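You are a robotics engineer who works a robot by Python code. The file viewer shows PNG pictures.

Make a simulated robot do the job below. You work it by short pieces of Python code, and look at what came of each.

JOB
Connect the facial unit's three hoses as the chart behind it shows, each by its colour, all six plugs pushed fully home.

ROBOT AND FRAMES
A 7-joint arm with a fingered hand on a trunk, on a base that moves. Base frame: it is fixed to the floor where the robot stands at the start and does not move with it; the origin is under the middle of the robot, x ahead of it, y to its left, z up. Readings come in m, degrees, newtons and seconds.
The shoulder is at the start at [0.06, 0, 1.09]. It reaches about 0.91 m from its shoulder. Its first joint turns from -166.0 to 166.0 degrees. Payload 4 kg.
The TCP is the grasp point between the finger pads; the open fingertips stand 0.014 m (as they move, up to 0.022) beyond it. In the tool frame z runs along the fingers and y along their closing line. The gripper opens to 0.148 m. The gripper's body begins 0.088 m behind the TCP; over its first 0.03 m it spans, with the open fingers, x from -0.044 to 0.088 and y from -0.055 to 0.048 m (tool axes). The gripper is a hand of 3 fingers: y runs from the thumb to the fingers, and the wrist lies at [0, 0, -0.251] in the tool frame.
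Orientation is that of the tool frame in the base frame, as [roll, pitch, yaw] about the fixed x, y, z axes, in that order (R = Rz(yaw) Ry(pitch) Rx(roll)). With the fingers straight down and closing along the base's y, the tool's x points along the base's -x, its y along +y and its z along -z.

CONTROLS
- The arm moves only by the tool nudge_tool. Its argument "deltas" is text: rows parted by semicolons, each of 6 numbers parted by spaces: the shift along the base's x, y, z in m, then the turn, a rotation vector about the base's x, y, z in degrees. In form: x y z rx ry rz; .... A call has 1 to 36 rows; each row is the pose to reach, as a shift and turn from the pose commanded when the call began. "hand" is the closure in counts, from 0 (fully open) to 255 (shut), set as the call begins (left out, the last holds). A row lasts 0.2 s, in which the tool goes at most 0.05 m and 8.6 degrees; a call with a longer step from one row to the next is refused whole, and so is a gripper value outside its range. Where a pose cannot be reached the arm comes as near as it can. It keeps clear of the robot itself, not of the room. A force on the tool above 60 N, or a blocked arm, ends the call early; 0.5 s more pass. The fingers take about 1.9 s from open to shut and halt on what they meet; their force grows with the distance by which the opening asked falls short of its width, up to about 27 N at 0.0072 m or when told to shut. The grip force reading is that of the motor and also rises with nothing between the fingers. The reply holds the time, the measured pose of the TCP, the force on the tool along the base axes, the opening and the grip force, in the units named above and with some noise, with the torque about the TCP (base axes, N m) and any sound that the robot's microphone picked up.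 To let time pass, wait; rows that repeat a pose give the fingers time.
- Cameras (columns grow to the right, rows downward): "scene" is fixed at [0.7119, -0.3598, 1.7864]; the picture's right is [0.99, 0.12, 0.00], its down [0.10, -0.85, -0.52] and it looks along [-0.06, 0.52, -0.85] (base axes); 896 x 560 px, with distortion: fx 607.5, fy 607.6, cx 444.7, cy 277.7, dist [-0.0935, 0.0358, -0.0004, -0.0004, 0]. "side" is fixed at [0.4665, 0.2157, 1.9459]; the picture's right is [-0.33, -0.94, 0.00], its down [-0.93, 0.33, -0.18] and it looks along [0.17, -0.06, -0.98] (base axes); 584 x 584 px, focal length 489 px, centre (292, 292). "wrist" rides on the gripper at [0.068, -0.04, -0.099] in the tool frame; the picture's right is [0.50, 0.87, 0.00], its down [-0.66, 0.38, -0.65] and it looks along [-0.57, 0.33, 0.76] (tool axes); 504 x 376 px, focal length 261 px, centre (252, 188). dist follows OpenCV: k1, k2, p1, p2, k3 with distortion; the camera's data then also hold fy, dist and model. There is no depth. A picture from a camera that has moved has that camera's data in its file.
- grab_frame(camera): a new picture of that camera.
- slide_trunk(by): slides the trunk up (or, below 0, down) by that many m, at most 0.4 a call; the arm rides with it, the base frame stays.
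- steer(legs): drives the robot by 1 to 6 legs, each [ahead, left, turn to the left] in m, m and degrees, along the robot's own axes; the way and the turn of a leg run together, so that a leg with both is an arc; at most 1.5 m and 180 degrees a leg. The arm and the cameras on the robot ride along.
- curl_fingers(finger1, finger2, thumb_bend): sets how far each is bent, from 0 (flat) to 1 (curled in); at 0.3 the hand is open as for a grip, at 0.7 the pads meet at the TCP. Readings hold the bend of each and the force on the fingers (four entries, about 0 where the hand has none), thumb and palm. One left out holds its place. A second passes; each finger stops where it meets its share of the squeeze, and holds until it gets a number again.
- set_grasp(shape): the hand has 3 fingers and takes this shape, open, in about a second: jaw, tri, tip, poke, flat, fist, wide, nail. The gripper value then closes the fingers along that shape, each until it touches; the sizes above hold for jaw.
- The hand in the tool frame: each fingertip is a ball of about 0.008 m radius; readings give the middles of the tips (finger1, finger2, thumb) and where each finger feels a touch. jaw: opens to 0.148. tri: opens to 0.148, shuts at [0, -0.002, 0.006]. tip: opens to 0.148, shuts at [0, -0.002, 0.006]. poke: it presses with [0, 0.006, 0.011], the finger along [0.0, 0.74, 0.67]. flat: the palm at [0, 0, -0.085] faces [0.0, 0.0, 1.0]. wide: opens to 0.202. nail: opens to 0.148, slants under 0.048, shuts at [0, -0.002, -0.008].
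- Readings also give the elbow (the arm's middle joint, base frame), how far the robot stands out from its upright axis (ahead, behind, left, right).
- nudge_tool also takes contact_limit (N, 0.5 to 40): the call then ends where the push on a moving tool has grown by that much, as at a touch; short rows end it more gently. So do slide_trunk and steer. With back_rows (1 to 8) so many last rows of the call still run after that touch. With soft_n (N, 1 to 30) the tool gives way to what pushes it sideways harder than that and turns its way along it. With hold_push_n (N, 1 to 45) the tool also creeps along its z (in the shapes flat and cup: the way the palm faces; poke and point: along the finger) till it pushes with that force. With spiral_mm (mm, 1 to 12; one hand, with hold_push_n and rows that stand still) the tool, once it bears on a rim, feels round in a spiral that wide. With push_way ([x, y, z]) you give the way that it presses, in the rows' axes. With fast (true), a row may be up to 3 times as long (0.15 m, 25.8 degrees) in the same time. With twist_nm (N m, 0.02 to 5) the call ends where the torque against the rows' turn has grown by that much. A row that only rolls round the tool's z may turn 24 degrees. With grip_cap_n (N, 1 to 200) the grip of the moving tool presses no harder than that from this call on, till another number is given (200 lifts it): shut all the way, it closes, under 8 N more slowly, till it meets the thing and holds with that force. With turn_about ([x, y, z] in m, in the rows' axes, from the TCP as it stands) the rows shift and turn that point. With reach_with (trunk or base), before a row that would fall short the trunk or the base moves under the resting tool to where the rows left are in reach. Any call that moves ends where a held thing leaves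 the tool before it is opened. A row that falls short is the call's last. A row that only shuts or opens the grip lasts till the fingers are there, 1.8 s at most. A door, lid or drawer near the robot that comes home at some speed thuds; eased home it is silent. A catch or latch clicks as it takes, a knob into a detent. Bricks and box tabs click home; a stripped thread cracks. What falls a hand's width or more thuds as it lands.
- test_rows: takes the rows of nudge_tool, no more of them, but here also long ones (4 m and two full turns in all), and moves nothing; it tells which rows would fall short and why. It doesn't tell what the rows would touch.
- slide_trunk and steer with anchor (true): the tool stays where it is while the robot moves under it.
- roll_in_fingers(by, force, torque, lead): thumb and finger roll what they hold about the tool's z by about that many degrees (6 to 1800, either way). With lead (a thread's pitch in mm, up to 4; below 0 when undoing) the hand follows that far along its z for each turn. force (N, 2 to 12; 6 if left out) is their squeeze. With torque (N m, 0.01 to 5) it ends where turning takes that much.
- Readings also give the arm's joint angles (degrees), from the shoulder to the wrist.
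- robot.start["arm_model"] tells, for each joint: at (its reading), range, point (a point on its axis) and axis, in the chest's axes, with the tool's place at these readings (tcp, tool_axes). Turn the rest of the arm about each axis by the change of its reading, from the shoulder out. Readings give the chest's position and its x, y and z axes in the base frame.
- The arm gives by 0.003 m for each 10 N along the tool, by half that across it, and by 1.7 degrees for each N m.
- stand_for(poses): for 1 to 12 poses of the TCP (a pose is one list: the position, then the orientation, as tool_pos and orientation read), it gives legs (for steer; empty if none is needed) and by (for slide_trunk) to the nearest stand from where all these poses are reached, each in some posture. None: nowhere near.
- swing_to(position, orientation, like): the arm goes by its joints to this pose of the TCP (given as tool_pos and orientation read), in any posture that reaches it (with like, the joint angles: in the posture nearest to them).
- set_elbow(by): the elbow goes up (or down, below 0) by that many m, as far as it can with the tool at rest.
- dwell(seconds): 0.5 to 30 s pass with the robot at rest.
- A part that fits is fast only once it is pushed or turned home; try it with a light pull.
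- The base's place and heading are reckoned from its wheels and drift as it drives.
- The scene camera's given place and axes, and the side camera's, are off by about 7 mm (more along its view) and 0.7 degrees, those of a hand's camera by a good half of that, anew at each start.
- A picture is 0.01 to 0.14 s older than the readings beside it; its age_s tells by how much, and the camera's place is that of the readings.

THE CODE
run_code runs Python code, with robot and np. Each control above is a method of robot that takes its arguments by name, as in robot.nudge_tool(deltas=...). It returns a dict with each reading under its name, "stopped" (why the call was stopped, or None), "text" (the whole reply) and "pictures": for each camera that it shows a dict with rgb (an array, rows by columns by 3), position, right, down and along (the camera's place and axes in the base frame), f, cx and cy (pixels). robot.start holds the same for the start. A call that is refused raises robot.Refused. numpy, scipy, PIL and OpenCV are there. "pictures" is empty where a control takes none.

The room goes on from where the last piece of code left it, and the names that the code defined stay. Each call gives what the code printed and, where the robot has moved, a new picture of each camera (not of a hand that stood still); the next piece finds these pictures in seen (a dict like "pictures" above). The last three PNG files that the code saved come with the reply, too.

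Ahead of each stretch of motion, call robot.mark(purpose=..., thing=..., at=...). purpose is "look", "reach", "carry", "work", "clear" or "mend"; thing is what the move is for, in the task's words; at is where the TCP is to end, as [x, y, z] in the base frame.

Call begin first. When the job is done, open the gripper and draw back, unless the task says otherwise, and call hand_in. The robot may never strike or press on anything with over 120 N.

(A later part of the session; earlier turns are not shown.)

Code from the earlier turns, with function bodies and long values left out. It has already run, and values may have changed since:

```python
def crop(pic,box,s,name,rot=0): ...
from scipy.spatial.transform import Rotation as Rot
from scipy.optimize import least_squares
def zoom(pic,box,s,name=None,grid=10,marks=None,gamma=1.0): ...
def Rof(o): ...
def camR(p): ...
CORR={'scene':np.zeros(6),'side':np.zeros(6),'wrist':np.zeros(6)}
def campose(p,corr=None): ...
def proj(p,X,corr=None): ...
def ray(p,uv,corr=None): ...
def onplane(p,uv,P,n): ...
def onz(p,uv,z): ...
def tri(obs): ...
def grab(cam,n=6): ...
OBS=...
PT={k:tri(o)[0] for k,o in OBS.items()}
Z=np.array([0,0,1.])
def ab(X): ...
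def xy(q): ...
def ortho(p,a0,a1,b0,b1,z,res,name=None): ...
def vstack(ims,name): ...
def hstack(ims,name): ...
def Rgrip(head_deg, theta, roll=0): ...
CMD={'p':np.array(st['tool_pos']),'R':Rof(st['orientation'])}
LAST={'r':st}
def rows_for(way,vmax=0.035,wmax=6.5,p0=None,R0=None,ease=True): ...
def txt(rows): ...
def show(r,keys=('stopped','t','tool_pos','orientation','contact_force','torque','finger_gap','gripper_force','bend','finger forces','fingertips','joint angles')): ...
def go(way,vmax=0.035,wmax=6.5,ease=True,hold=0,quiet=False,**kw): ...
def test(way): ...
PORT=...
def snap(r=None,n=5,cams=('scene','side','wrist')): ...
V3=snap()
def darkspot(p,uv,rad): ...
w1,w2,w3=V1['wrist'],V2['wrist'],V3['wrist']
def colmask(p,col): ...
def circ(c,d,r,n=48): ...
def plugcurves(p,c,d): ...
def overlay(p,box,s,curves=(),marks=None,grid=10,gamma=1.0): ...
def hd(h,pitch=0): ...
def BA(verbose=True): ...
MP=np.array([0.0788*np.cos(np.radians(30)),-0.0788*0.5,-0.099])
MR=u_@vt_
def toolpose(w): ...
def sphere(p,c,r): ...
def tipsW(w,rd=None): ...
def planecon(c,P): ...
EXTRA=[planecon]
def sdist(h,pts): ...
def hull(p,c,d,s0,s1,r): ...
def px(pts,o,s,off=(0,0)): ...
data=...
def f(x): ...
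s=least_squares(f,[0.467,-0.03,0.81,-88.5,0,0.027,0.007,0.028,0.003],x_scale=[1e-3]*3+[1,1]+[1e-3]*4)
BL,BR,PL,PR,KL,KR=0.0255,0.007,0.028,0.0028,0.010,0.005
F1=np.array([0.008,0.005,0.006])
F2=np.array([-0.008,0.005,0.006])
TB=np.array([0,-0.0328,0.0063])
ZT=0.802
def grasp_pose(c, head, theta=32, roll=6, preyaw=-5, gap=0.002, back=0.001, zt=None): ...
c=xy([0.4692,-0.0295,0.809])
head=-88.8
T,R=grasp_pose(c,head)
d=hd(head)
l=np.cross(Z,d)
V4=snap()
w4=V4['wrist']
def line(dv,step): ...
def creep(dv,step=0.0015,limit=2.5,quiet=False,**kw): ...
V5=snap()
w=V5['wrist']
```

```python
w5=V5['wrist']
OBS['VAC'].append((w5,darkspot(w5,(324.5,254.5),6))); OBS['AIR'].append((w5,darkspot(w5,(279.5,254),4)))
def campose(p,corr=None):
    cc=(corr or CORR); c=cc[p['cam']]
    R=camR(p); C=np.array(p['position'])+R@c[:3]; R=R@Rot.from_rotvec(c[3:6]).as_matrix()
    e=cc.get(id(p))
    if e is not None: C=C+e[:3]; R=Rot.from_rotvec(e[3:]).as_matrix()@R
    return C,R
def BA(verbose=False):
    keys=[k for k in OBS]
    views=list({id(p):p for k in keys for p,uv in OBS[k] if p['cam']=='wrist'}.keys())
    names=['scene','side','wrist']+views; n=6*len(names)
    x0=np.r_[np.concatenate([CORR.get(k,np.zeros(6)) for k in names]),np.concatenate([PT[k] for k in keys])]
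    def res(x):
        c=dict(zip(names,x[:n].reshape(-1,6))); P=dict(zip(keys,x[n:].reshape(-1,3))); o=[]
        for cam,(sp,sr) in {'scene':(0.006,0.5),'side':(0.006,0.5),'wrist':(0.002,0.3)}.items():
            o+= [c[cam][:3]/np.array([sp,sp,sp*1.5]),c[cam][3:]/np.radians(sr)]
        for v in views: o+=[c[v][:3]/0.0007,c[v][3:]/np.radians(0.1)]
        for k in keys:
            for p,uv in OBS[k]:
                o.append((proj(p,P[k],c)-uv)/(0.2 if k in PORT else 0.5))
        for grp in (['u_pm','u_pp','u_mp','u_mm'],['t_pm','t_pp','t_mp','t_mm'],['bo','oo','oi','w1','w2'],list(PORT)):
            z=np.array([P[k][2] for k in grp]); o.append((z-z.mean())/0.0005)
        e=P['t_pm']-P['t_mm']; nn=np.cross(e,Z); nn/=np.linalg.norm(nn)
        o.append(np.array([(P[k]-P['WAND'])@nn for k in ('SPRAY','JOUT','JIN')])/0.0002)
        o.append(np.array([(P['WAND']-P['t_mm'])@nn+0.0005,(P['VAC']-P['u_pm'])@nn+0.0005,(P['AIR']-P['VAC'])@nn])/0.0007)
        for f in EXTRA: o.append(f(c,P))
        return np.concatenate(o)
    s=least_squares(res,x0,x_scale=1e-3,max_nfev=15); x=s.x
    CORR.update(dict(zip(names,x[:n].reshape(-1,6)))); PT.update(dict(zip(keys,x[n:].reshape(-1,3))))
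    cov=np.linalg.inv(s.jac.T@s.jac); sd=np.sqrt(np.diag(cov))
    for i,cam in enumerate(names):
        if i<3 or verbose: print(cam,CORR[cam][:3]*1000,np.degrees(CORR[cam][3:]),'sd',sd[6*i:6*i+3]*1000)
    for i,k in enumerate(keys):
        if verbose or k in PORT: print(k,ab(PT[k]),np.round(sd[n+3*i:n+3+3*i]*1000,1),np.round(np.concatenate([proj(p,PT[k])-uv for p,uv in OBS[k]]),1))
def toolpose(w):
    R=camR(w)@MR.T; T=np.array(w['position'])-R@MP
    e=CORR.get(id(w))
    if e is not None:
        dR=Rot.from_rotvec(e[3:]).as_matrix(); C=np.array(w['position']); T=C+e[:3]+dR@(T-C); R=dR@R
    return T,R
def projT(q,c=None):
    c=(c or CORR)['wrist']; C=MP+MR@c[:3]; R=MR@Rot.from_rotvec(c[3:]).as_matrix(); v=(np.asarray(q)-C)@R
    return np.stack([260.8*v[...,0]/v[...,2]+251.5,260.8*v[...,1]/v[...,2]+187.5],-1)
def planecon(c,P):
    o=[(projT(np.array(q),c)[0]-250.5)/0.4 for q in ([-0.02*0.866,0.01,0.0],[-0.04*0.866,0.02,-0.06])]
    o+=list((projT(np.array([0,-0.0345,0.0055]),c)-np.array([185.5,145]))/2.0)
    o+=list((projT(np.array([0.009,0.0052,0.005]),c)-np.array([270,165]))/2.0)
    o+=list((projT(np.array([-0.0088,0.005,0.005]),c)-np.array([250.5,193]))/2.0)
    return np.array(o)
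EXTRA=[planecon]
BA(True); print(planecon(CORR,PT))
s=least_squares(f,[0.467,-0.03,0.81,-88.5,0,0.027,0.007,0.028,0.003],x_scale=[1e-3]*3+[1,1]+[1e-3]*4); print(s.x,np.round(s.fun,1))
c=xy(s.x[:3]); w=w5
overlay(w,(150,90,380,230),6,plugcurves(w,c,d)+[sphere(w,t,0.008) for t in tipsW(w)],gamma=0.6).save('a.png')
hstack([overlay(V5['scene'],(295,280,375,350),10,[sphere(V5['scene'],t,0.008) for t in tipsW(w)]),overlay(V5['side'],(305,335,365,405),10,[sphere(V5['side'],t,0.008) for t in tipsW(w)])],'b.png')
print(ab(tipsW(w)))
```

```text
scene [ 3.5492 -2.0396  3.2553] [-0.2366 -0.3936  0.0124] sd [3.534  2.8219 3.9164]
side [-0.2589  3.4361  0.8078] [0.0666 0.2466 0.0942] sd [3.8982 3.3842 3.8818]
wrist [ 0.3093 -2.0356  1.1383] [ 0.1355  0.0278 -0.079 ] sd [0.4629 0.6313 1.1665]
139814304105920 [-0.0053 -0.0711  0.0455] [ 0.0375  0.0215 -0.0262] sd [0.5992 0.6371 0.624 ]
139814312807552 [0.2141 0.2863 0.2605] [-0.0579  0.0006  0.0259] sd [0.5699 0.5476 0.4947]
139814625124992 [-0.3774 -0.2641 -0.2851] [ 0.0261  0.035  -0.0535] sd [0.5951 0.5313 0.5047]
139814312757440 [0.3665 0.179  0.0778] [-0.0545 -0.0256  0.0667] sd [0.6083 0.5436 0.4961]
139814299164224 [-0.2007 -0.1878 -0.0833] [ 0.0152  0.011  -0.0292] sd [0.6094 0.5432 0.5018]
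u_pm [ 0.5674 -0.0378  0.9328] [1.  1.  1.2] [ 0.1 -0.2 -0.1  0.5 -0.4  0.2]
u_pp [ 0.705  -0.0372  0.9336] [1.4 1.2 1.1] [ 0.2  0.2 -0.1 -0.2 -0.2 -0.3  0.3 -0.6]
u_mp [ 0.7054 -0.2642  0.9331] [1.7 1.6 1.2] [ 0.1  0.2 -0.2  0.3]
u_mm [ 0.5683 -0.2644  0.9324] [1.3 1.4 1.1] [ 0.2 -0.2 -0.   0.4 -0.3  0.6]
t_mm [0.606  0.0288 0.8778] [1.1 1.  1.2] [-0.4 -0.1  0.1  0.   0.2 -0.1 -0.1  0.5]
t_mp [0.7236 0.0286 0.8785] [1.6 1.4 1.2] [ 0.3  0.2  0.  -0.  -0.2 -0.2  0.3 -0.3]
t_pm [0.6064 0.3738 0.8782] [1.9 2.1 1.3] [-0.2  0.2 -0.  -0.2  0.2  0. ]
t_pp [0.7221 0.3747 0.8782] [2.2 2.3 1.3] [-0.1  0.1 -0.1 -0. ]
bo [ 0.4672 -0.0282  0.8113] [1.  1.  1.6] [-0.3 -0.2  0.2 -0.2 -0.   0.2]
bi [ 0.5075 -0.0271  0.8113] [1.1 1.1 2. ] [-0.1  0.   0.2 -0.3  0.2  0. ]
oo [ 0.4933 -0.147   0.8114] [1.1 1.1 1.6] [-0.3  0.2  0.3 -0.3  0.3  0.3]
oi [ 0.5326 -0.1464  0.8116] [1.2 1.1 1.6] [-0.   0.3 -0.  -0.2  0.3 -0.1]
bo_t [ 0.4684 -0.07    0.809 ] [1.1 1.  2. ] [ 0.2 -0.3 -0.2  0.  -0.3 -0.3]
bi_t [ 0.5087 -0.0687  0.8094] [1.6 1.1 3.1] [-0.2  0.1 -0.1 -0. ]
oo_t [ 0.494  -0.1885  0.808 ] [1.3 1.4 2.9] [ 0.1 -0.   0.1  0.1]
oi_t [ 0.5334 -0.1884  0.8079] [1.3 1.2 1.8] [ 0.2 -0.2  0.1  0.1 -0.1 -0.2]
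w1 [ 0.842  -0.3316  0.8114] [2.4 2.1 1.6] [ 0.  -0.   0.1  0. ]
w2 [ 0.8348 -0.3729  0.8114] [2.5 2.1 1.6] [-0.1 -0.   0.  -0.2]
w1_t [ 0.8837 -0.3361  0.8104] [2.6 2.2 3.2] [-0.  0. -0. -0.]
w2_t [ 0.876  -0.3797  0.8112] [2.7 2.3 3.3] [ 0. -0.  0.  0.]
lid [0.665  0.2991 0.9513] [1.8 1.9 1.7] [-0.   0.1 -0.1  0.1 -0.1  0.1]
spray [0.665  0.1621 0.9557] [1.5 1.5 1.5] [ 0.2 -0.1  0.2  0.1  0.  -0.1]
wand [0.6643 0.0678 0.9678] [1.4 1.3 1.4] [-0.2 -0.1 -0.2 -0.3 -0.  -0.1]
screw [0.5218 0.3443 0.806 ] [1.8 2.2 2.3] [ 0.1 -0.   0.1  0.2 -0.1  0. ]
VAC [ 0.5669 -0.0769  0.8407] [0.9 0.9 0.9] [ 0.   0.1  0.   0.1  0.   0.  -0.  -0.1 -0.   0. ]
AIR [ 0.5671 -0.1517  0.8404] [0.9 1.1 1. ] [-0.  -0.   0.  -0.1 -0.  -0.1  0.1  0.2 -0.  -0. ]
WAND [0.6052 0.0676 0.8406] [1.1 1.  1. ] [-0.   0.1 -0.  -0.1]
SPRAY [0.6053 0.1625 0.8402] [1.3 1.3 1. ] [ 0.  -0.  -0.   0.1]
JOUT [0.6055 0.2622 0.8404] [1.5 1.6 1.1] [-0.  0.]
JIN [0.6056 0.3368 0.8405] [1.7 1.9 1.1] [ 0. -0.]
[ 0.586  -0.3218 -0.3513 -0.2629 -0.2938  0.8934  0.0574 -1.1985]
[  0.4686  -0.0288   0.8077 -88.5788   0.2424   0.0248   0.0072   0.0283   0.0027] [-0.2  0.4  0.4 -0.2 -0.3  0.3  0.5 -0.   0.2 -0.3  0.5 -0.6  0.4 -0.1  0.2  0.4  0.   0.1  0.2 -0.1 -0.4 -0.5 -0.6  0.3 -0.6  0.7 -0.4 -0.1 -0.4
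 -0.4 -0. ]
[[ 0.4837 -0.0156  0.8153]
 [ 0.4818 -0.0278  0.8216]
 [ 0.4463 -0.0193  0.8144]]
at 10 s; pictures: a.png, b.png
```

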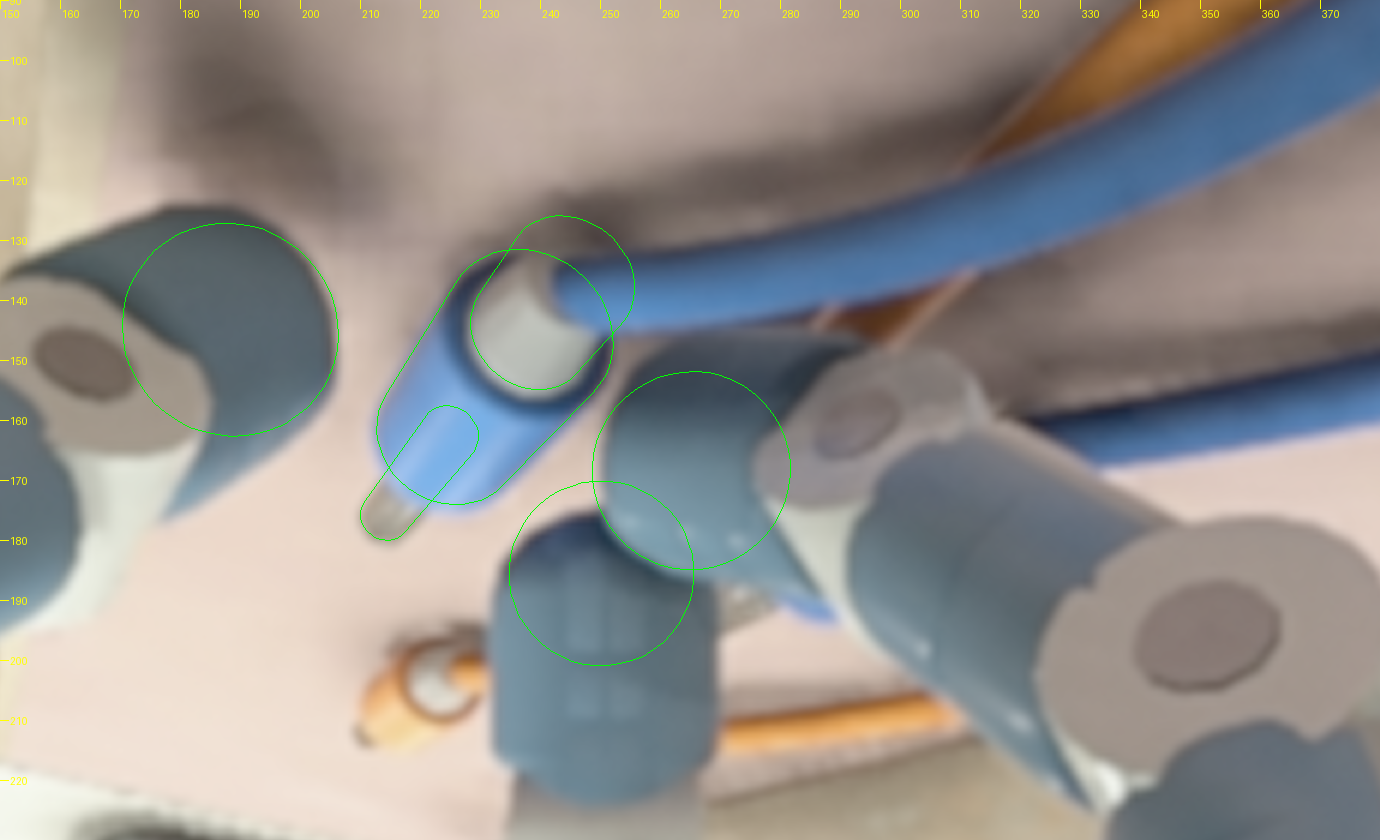

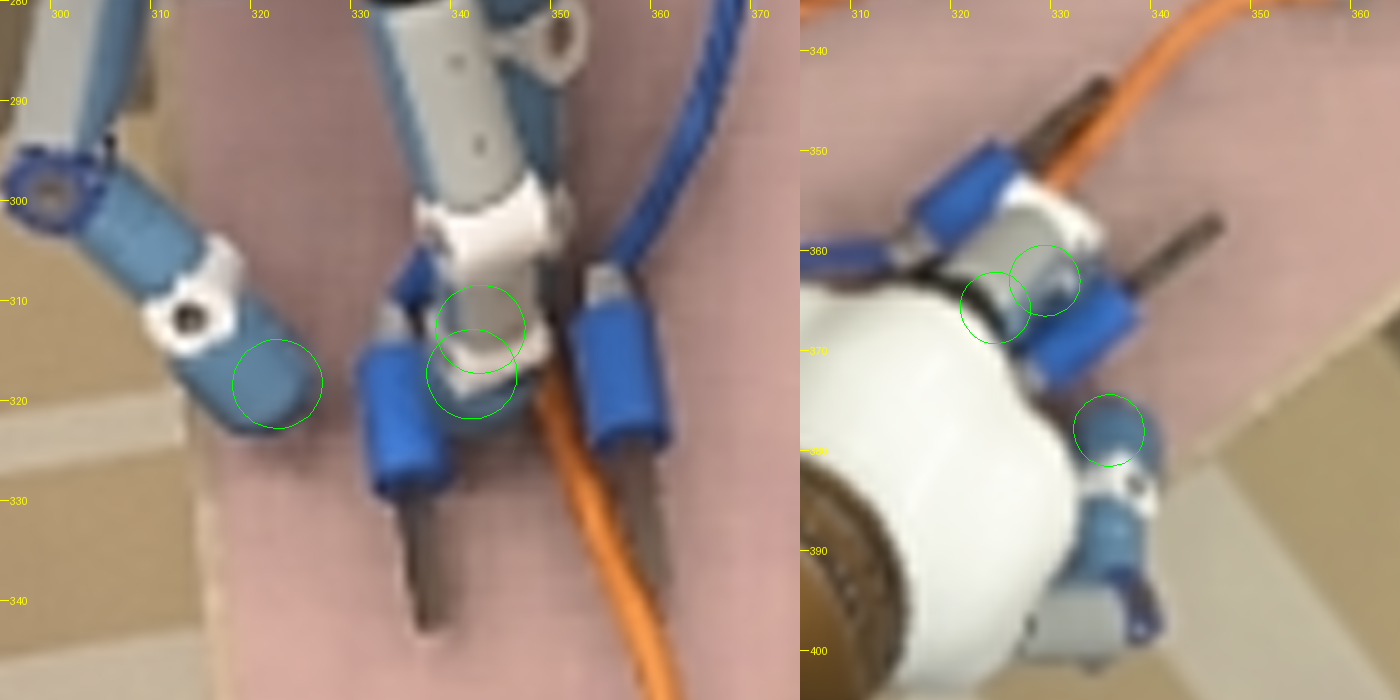

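```python
def nudge(dv,n=1,hold=0,quiet=False,**kw):
    rows=line(np.array(dv,float),np.linalg.norm(dv)/n+1e-9) if np.linalg.norm(dv)>0 else np.zeros((n,6))
    if hold: rows=np.vstack([rows]+[rows[-1]]*hold)
    r=robot.nudge_tool(deltas=txt(rows),**kw); LAST['r']=r
    if r['stopped'] or 'hold_push_n' in kw or 'soft_n' in kw: CMD['p']=np.array(r['tool_pos']); CMD['R']=Rof(r['orientation'])
    else: CMD['p']=CMD['p']+dv
    if not quiet: show(r)
    return r
def show(r):
    skip=('elbow','trunk','stands out','chest','robot x','joints allow','shape')
    print(' | '.join(l for l in r['text'].split('\n') if not l.startswith(skip)))
    print('TCP ab',ab(r['tool_pos']),'F ab',ab(r.get('mean force',r['contact_force'])))
r=nudge(-Z*0.003,2,hold=2)
V6=snap(); w=V6['wrist']; print(ab(toolpose(w)[0])); print(ab(tipsW(w)))
overlay(w,(150,90,380,230),6,plugcurves(w,c,d)+[sphere(w,t,0.008) for t in tipsW(w)],gamma=0.6).save('a.png')
```

```text
t: 11.0 | tool_pos: [0.4621, 0.1274, 0.82] | orientation: [173.2, 31.7, 100.2] | contact_force: [-0.8, 0.7, -0.3] | mean force: [0.38, 0.07, -0.23] | torque: [-0.01, 0.0, -0.01] | finger_gap: 0.0224 | gripper_force: 0.0 | bend: [0.69, 0.7, 0.56] | finger forces: [0.1, 0.0, 0.1, 0.0, 0.1, 0.1] | fingertips: [[0.0068, 0.0042, 0.0055], [-0.0071, 0.0038, 0.0066], [0.0, -0.0328, 0.0063]] | joint angles: [-77.1, 62.4, -54.1, 110.8, 26.6, 35.5, 4.0]
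TCP ab [ 0.479  -0.0183  0.82  ] F ab [ 0.3834 -0.0482 -0.23  ]
[ 0.4792 -0.019   0.8204]
[[ 0.4845 -0.0165  0.8126]
 [ 0.4826 -0.0288  0.819 ]
 [ 0.447  -0.0203  0.8117]]
at 11 s; pictures: scene, wrist, side, a.png
```

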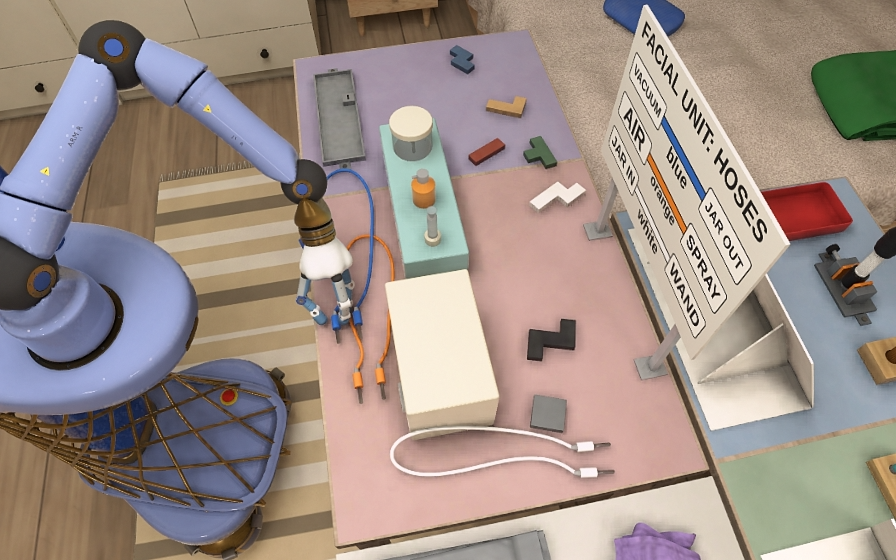

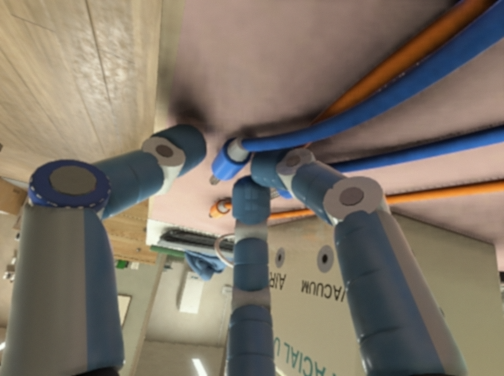

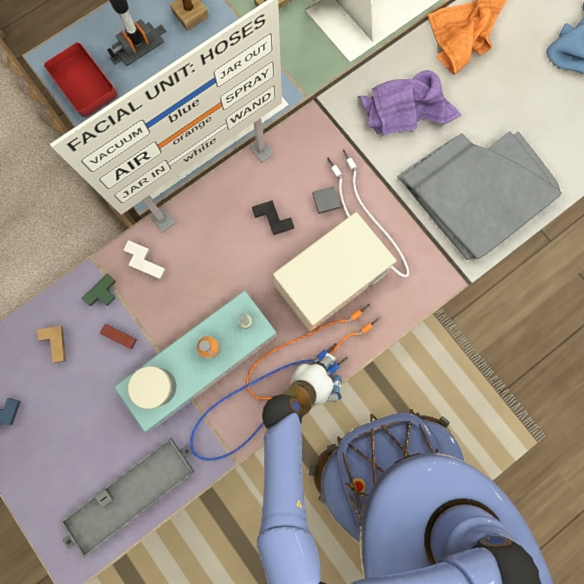

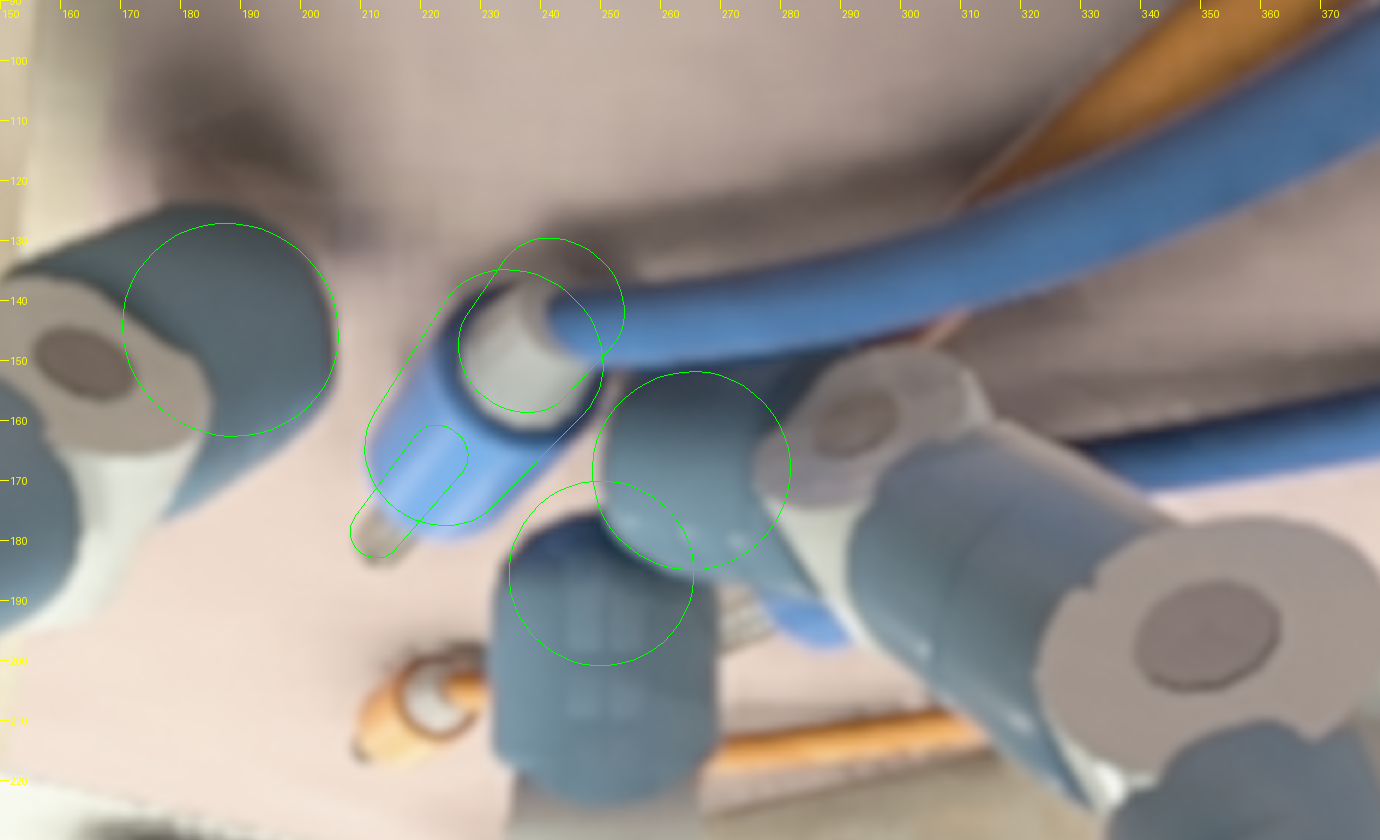

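```python
r=nudge(-Z*0.0025,2,hold=2)
w=grab('wrist',2); w['rd']=r; print(ab(toolpose(w)[0])); print(ab(tipsW(w)))
```

```text
t: 11.9 | tool_pos: [0.4617, 0.1274, 0.8189] | orientation: [173.2, 31.7, 100.2] | contact_force: [0.3, 0.4, 3.7] | mean force: [-0.33, 0.68, 3.23] | torque: [-0.02, 0.01, 0.02] | finger_gap: 0.0224 | gripper_force: 0.2 | bend: [0.7, 0.7, 0.56] | finger forces: [0.0, 0.1, 0.0, 0.0, 1.4, 0.0] | fingertips: [[0.0068, 0.0042, 0.0055], [-0.0071, 0.0038, 0.0066], [0.0, -0.0328, 0.0063]] | touch: [-, -, [0.005, -0.0346, 0.0154]] | joint angles: [-77.0, 62.6, -53.9, 110.7, 26.7, 35.3, 4.1]
TCP ab [ 0.4786 -0.0182  0.8189] F ab [-0.1089  0.748   3.23  ]
[ 0.4778 -0.0183  0.8176]
[[ 0.4831 -0.0158  0.8098]
 [ 0.4812 -0.0281  0.8161]
 [ 0.4456 -0.0195  0.8089]]
at 12 s; pictures: scene, wrist, side
```

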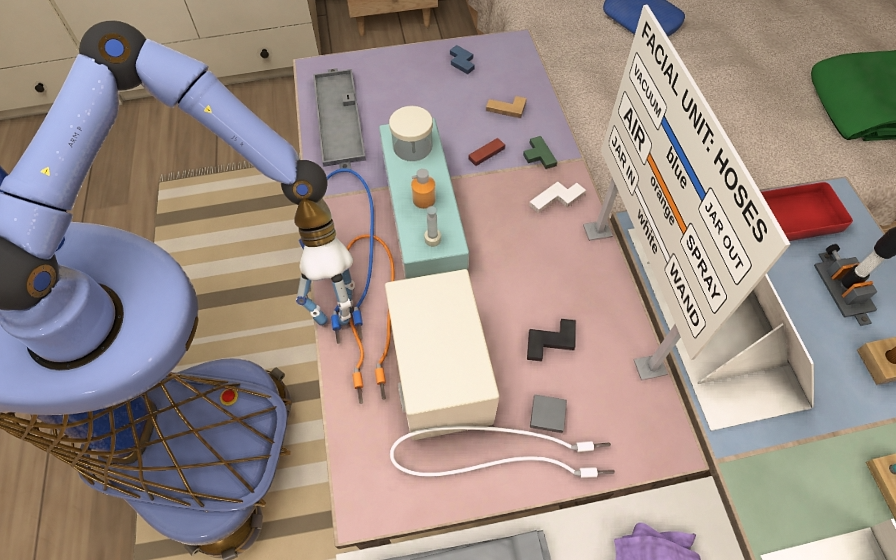

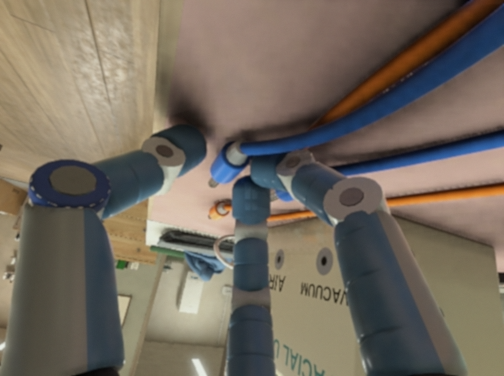

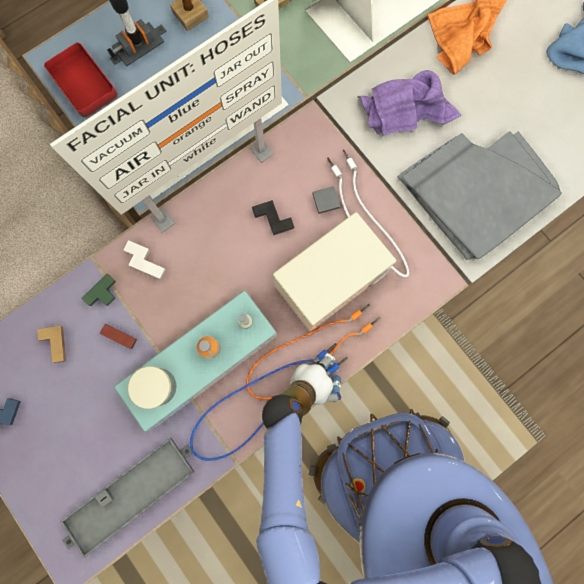

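```python
ZT=0.800
r=robot.curl_fingers(thumb_bend=0.66); LAST['r']=r; show(r)
V7=snap(); w=V7['wrist']; print(ab(toolpose(w)[0])); print(ab(tipsW(w)))
overlay(w,(150,90,380,230),6,plugcurves(w,c,d)+[sphere(w,t,0.008) for t in tipsW(w)],gamma=0.6).save('a.png')
hstack([overlay(V7['scene'],(295,280,375,350),10,plugcurves(V7['scene'],c,d)),overlay(V7['side'],(305,335,365,405),10,plugcurves(V7['side'],c,d))],'b.png')
```

```text
t: 13.0 | tool_pos: [0.4627, 0.1266, 0.8189] | orientation: [173.3, 31.7, 100.3] | contact_force: [-1.3, -0.1, 4.6] | mean force: [-1.34, 0.49, 4.7] | torque: [-0.05, 0.16, -0.04] | finger_gap: 0.0132 | gripper_force: 4.2 | bend: [0.7, 0.7, 0.64] | finger forces: [1.5, 0.0, 0.1, 0.0, 6.2, 0.0] | fingertips: [[0.0068, 0.0042, 0.0055], [-0.0071, 0.0038, 0.0066], [-0.0001, -0.0221, 0.0083]] | touch: [[0.0043, -0.0004, 0.0061], -, [0.0042, -0.0231, 0.0151]] | joint angles: [-77.0, 62.5, -54.0, 110.7, 26.6, 35.6, 4.0]
TCP ab [ 0.4793 -0.0192  0.8189] F ab [-1.1291  0.8722  4.7   ]
[ 0.4774 -0.018   0.8195]
[[ 0.4826 -0.0155  0.8117]
 [ 0.4807 -0.0278  0.8181]
 [ 0.4558 -0.0211  0.8104]]
at 13 s; pictures: scene, wrist, side, a.png, b.png
```

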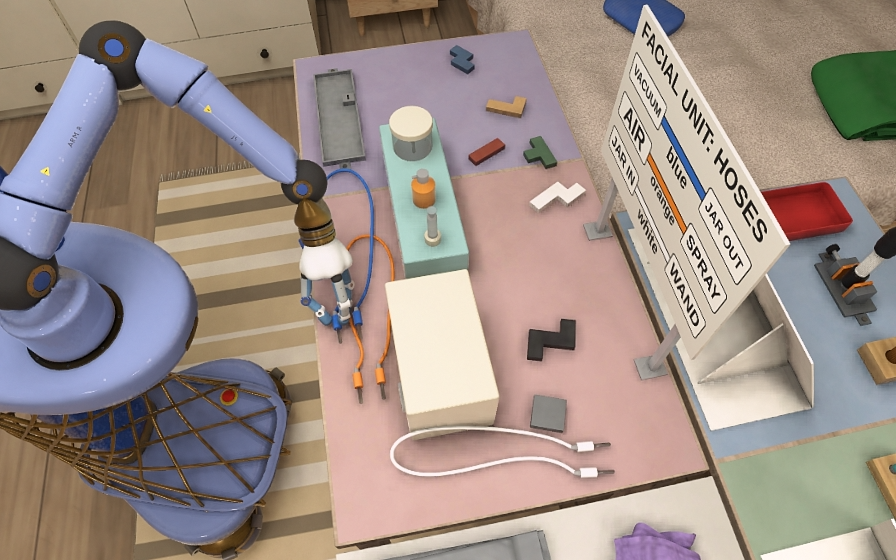

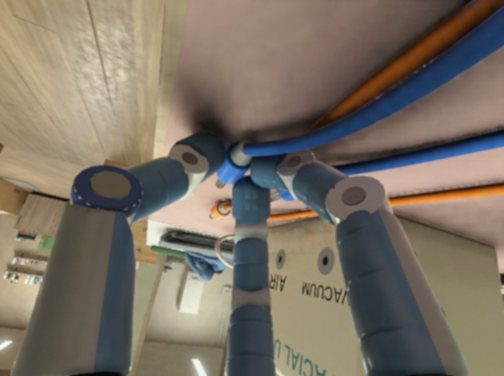

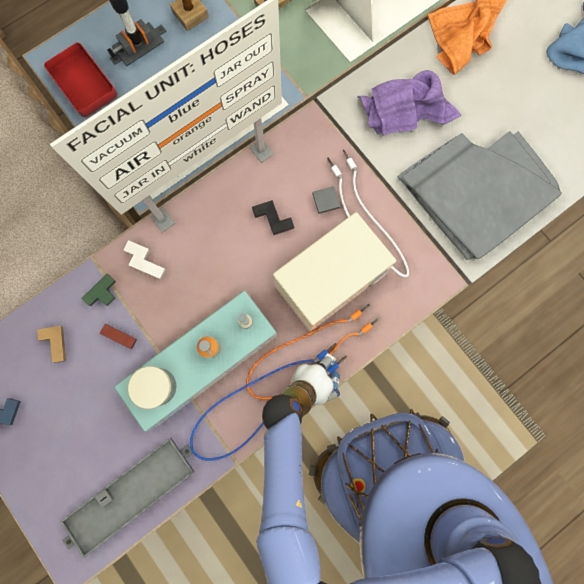

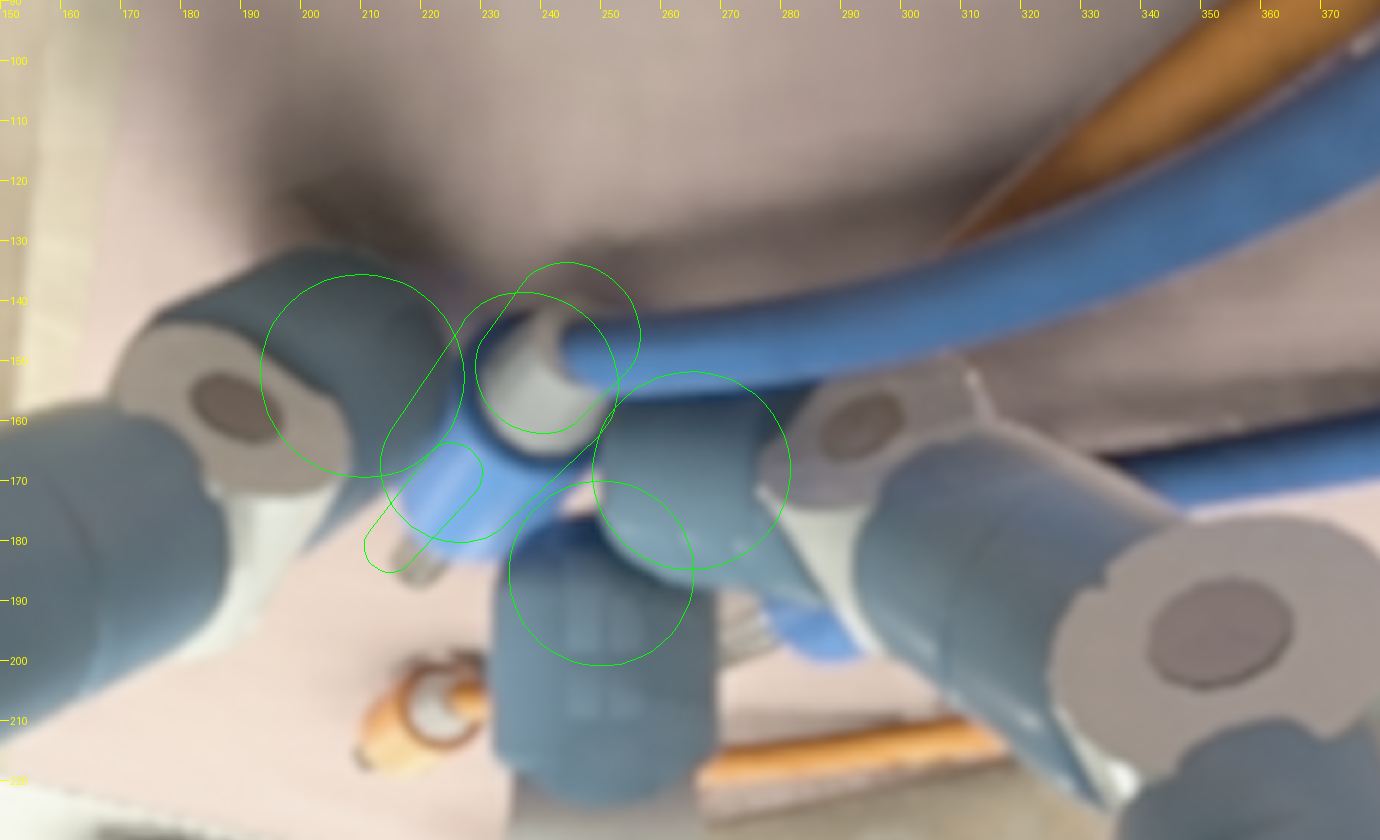

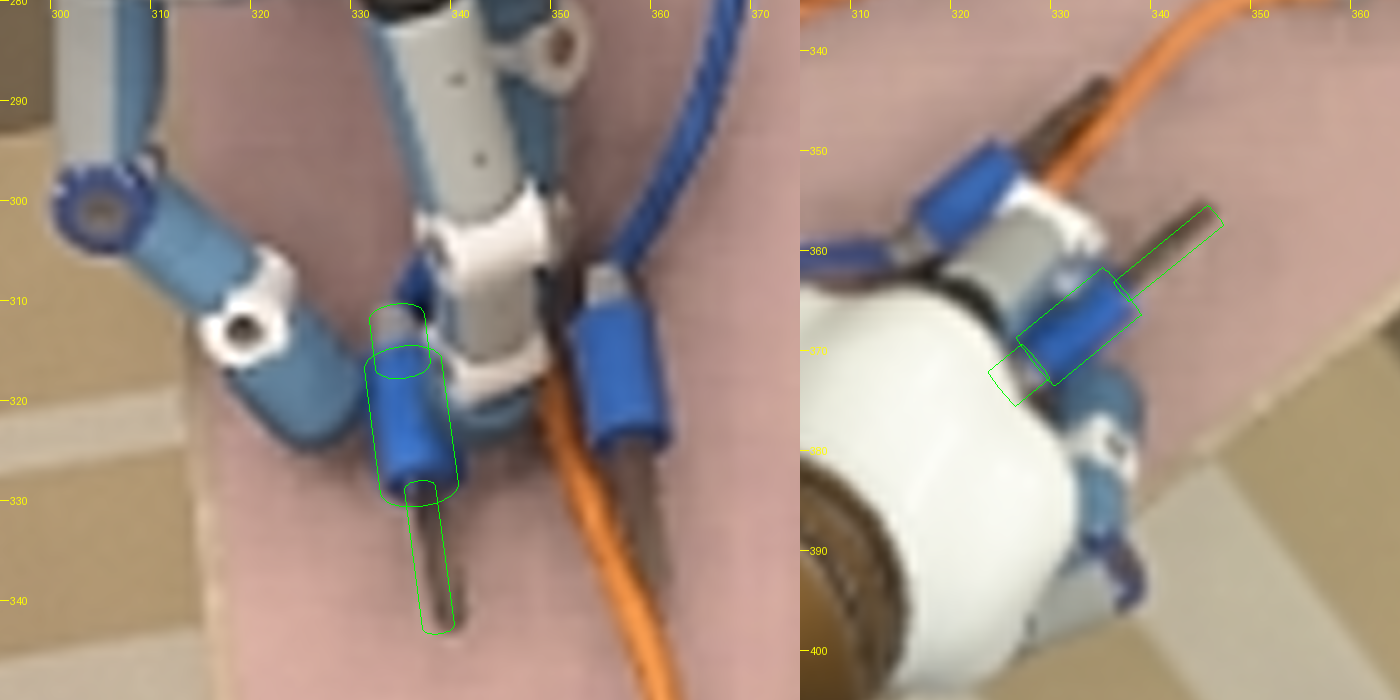

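```python
r=robot.curl_fingers(thumb_bend=0.72); LAST['r']=r; show(r)
V7=snap(); w=V7['wrist']; print(ab(toolpose(w)[0])); print(ab(tipsW(w)))
overlay(w,(150,90,380,230),6,plugcurves(w,c,d)+[sphere(w,t,0.008) for t in tipsW(w)],gamma=0.6).save('a.png')
hstack([overlay(V7['scene'],(295,280,375,350),10,plugcurves(V7['scene'],c,d)),overlay(V7['side'],(305,335,365,405),10,plugcurves(V7['side'],c,d))],'b.png')
```

```text
t: 14.2 | tool_pos: [0.4639, 0.1267, 0.8202] | orientation: [173.1, 31.8, 100.2] | contact_force: [2.3, 1.7, 11.1] | mean force: [-1.62, 0.26, 7.58] | torque: [-0.12, 0.09, 0.05] | finger_gap: 0.0093 | gripper_force: 19.0 | bend: [0.7, 0.69, 0.68] | finger forces: [7.8, 9.1, 0.0, 0.0, 21.6, 0.1] | fingertips: [[0.0065, 0.0026, 0.0051], [-0.0084, 0.0042, 0.0057], [-0.0001, -0.0196, 0.0103]] | touch: [[0.0072, -0.0006, 0.0079], [-0.0087, -0.0011, 0.0149], [0.0019, -0.0169, 0.0129]] | joint angles: [-77.1, 62.5, -54.2, 110.6, 26.4, 35.7, 4.1]
TCP ab [ 0.4805 -0.0195  0.8202] F ab [-1.4656  0.7377  7.58  ]
[ 0.4789 -0.0188  0.821 ]
[[ 0.4824 -0.0162  0.8136]
 [ 0.4824 -0.0292  0.8211]
 [ 0.46   -0.0231  0.8104]]
at 14 s; pictures: scene, wrist, side, a.png, b.png
```

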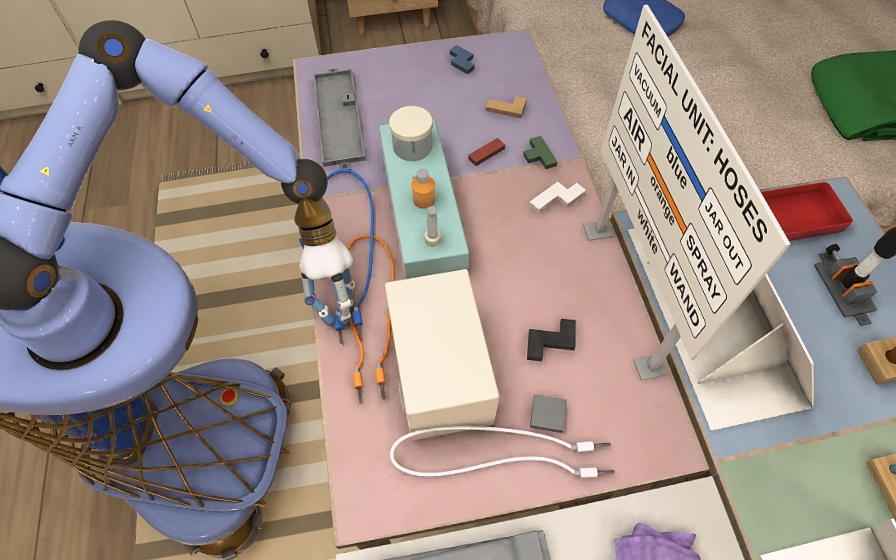

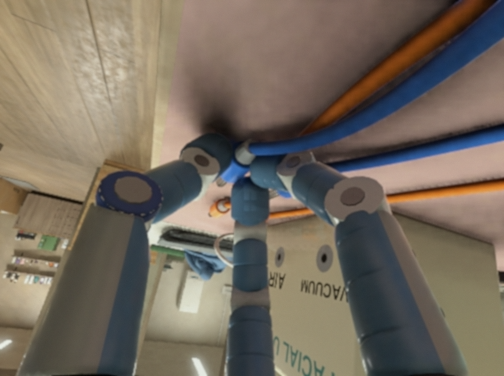

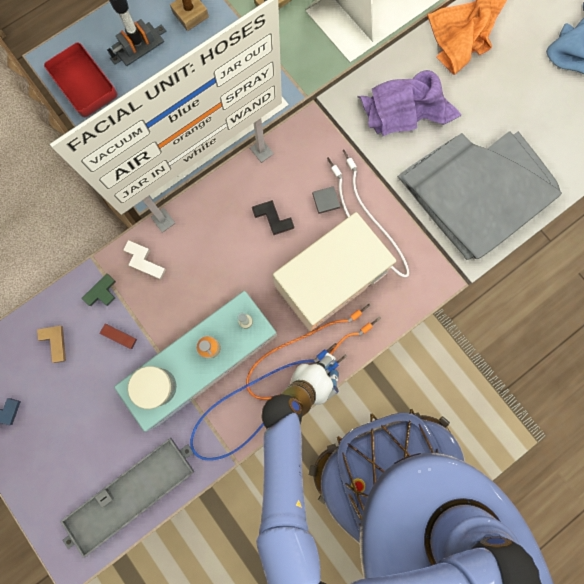

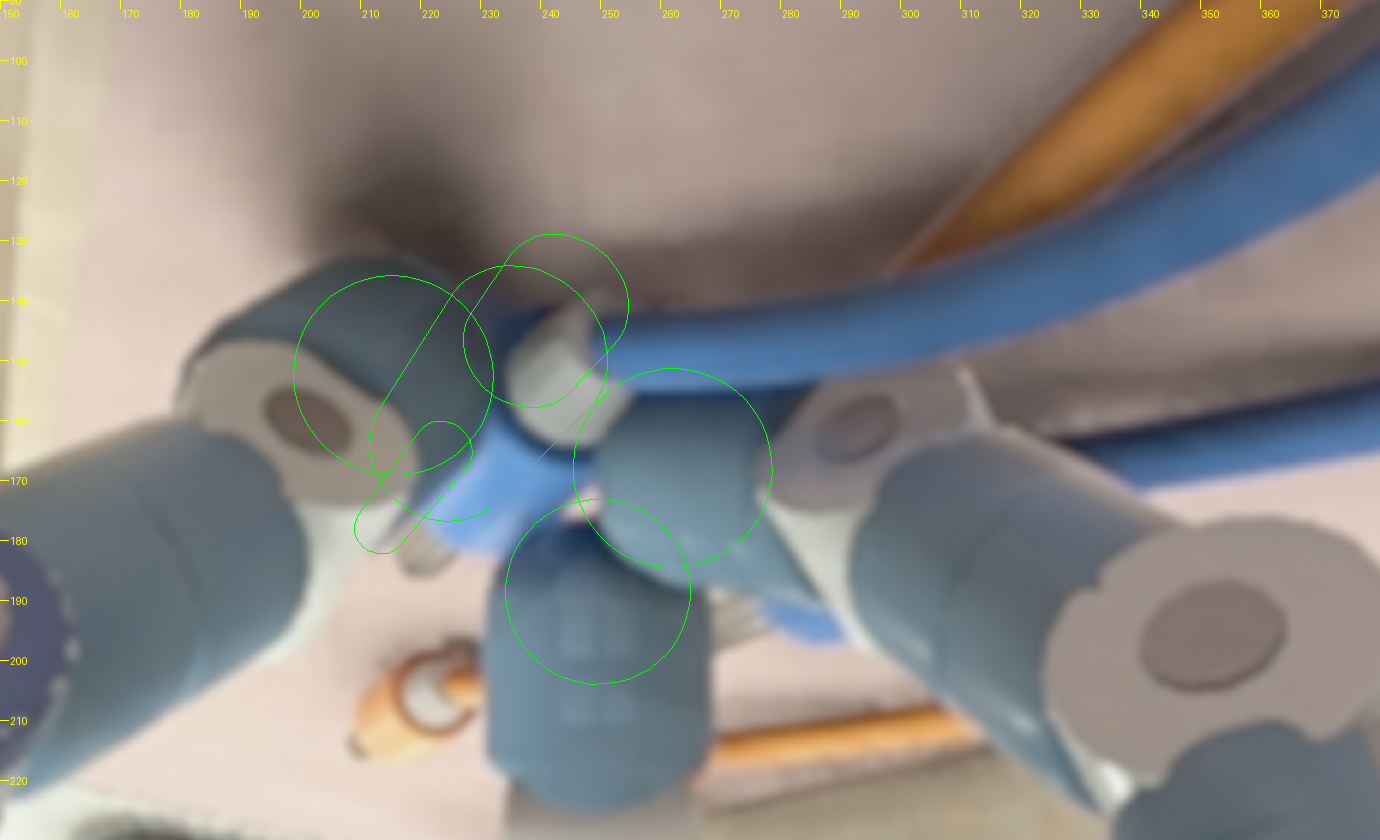

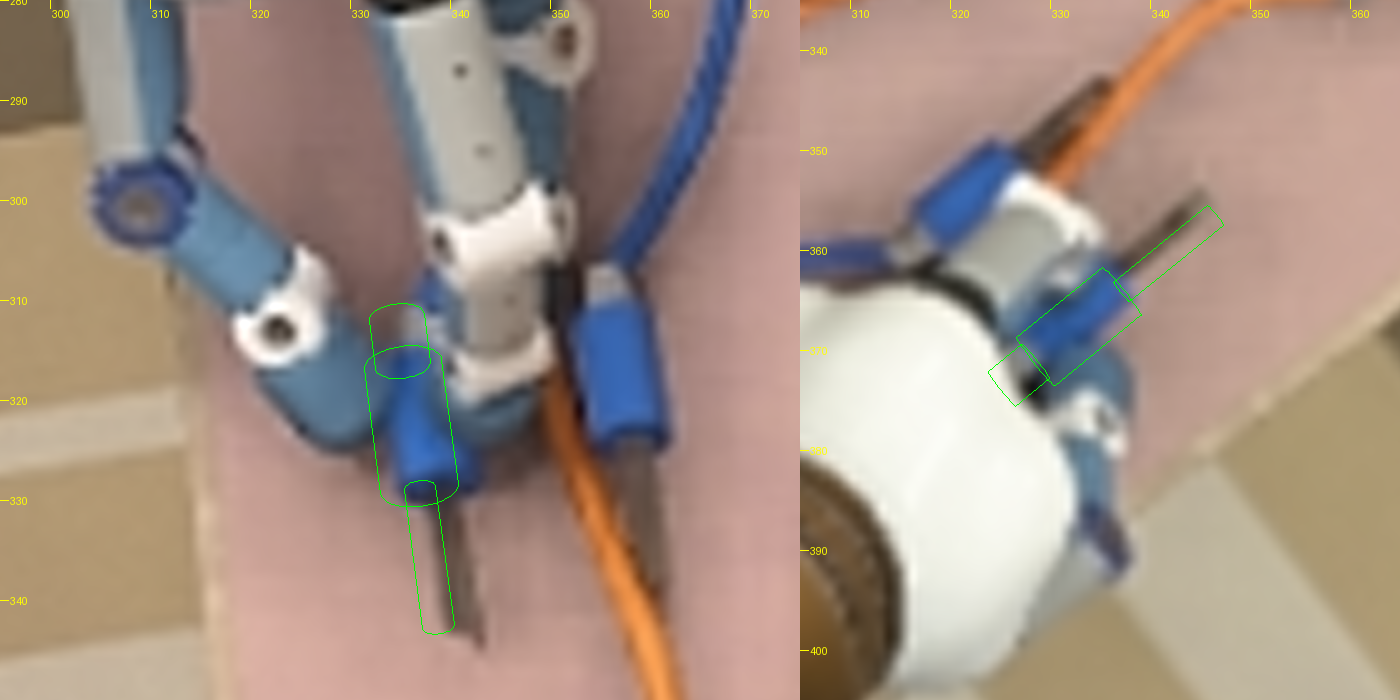

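```python
robot.mark(purpose='carry',thing='blue hose plug to JAR OUT',at=list(xy([0.583,0.272,0.853])))
r=nudge(Z*0.04,5)
V8=snap(); w=V8['wrist']; print(ab(toolpose(w)[0])); print(ab(tipsW(w)))
overlay(w,(150,90,380,230),6,[sphere(w,t,0.008) for t in tipsW(w)],gamma=0.6).save('a.png')
hstack([overlay(V8['scene'],(290,270,370,340),10),overlay(V8['side'],(305,335,365,405),10)],'b.png')
```

```text
t: 15.6 | tool_pos: [0.4628, 0.1277, 0.8489] | orientation: [173.1, 31.6, 100.2] | contact_force: [0.2, 0.3, 0.2] | torque: [0.01, -0.02, 0.03] | finger_gap: 0.0001 | gripper_force: 0.2 | bend: [0.7, 0.68, 0.7] | finger forces: [0.1, 0.0, 0.1, 0.1, 0.0, 0.0] | fingertips: [[0.0056, 0.0058, 0.0064], [-0.009, 0.0047, 0.0076], [0.0, -0.0064, 0.0056]] | joint angles: [-78.7, 59.2, -56.8, 111.6, 24.3, 37.9, 3.9] | stopped in row 5: the held thing left the tool; the commanded pose is now the measured one
TCP ab [ 0.4797 -0.0182  0.8489] F ab [0.2813 0.2255 0.2   ]
[ 0.4778 -0.0177  0.8483]
[[ 0.4845 -0.0168  0.8406]
 [ 0.4819 -0.0297  0.8471]
 [ 0.4717 -0.0203  0.8429]]
at 16 s; pictures: scene, wrist, side, a.png, b.png
```

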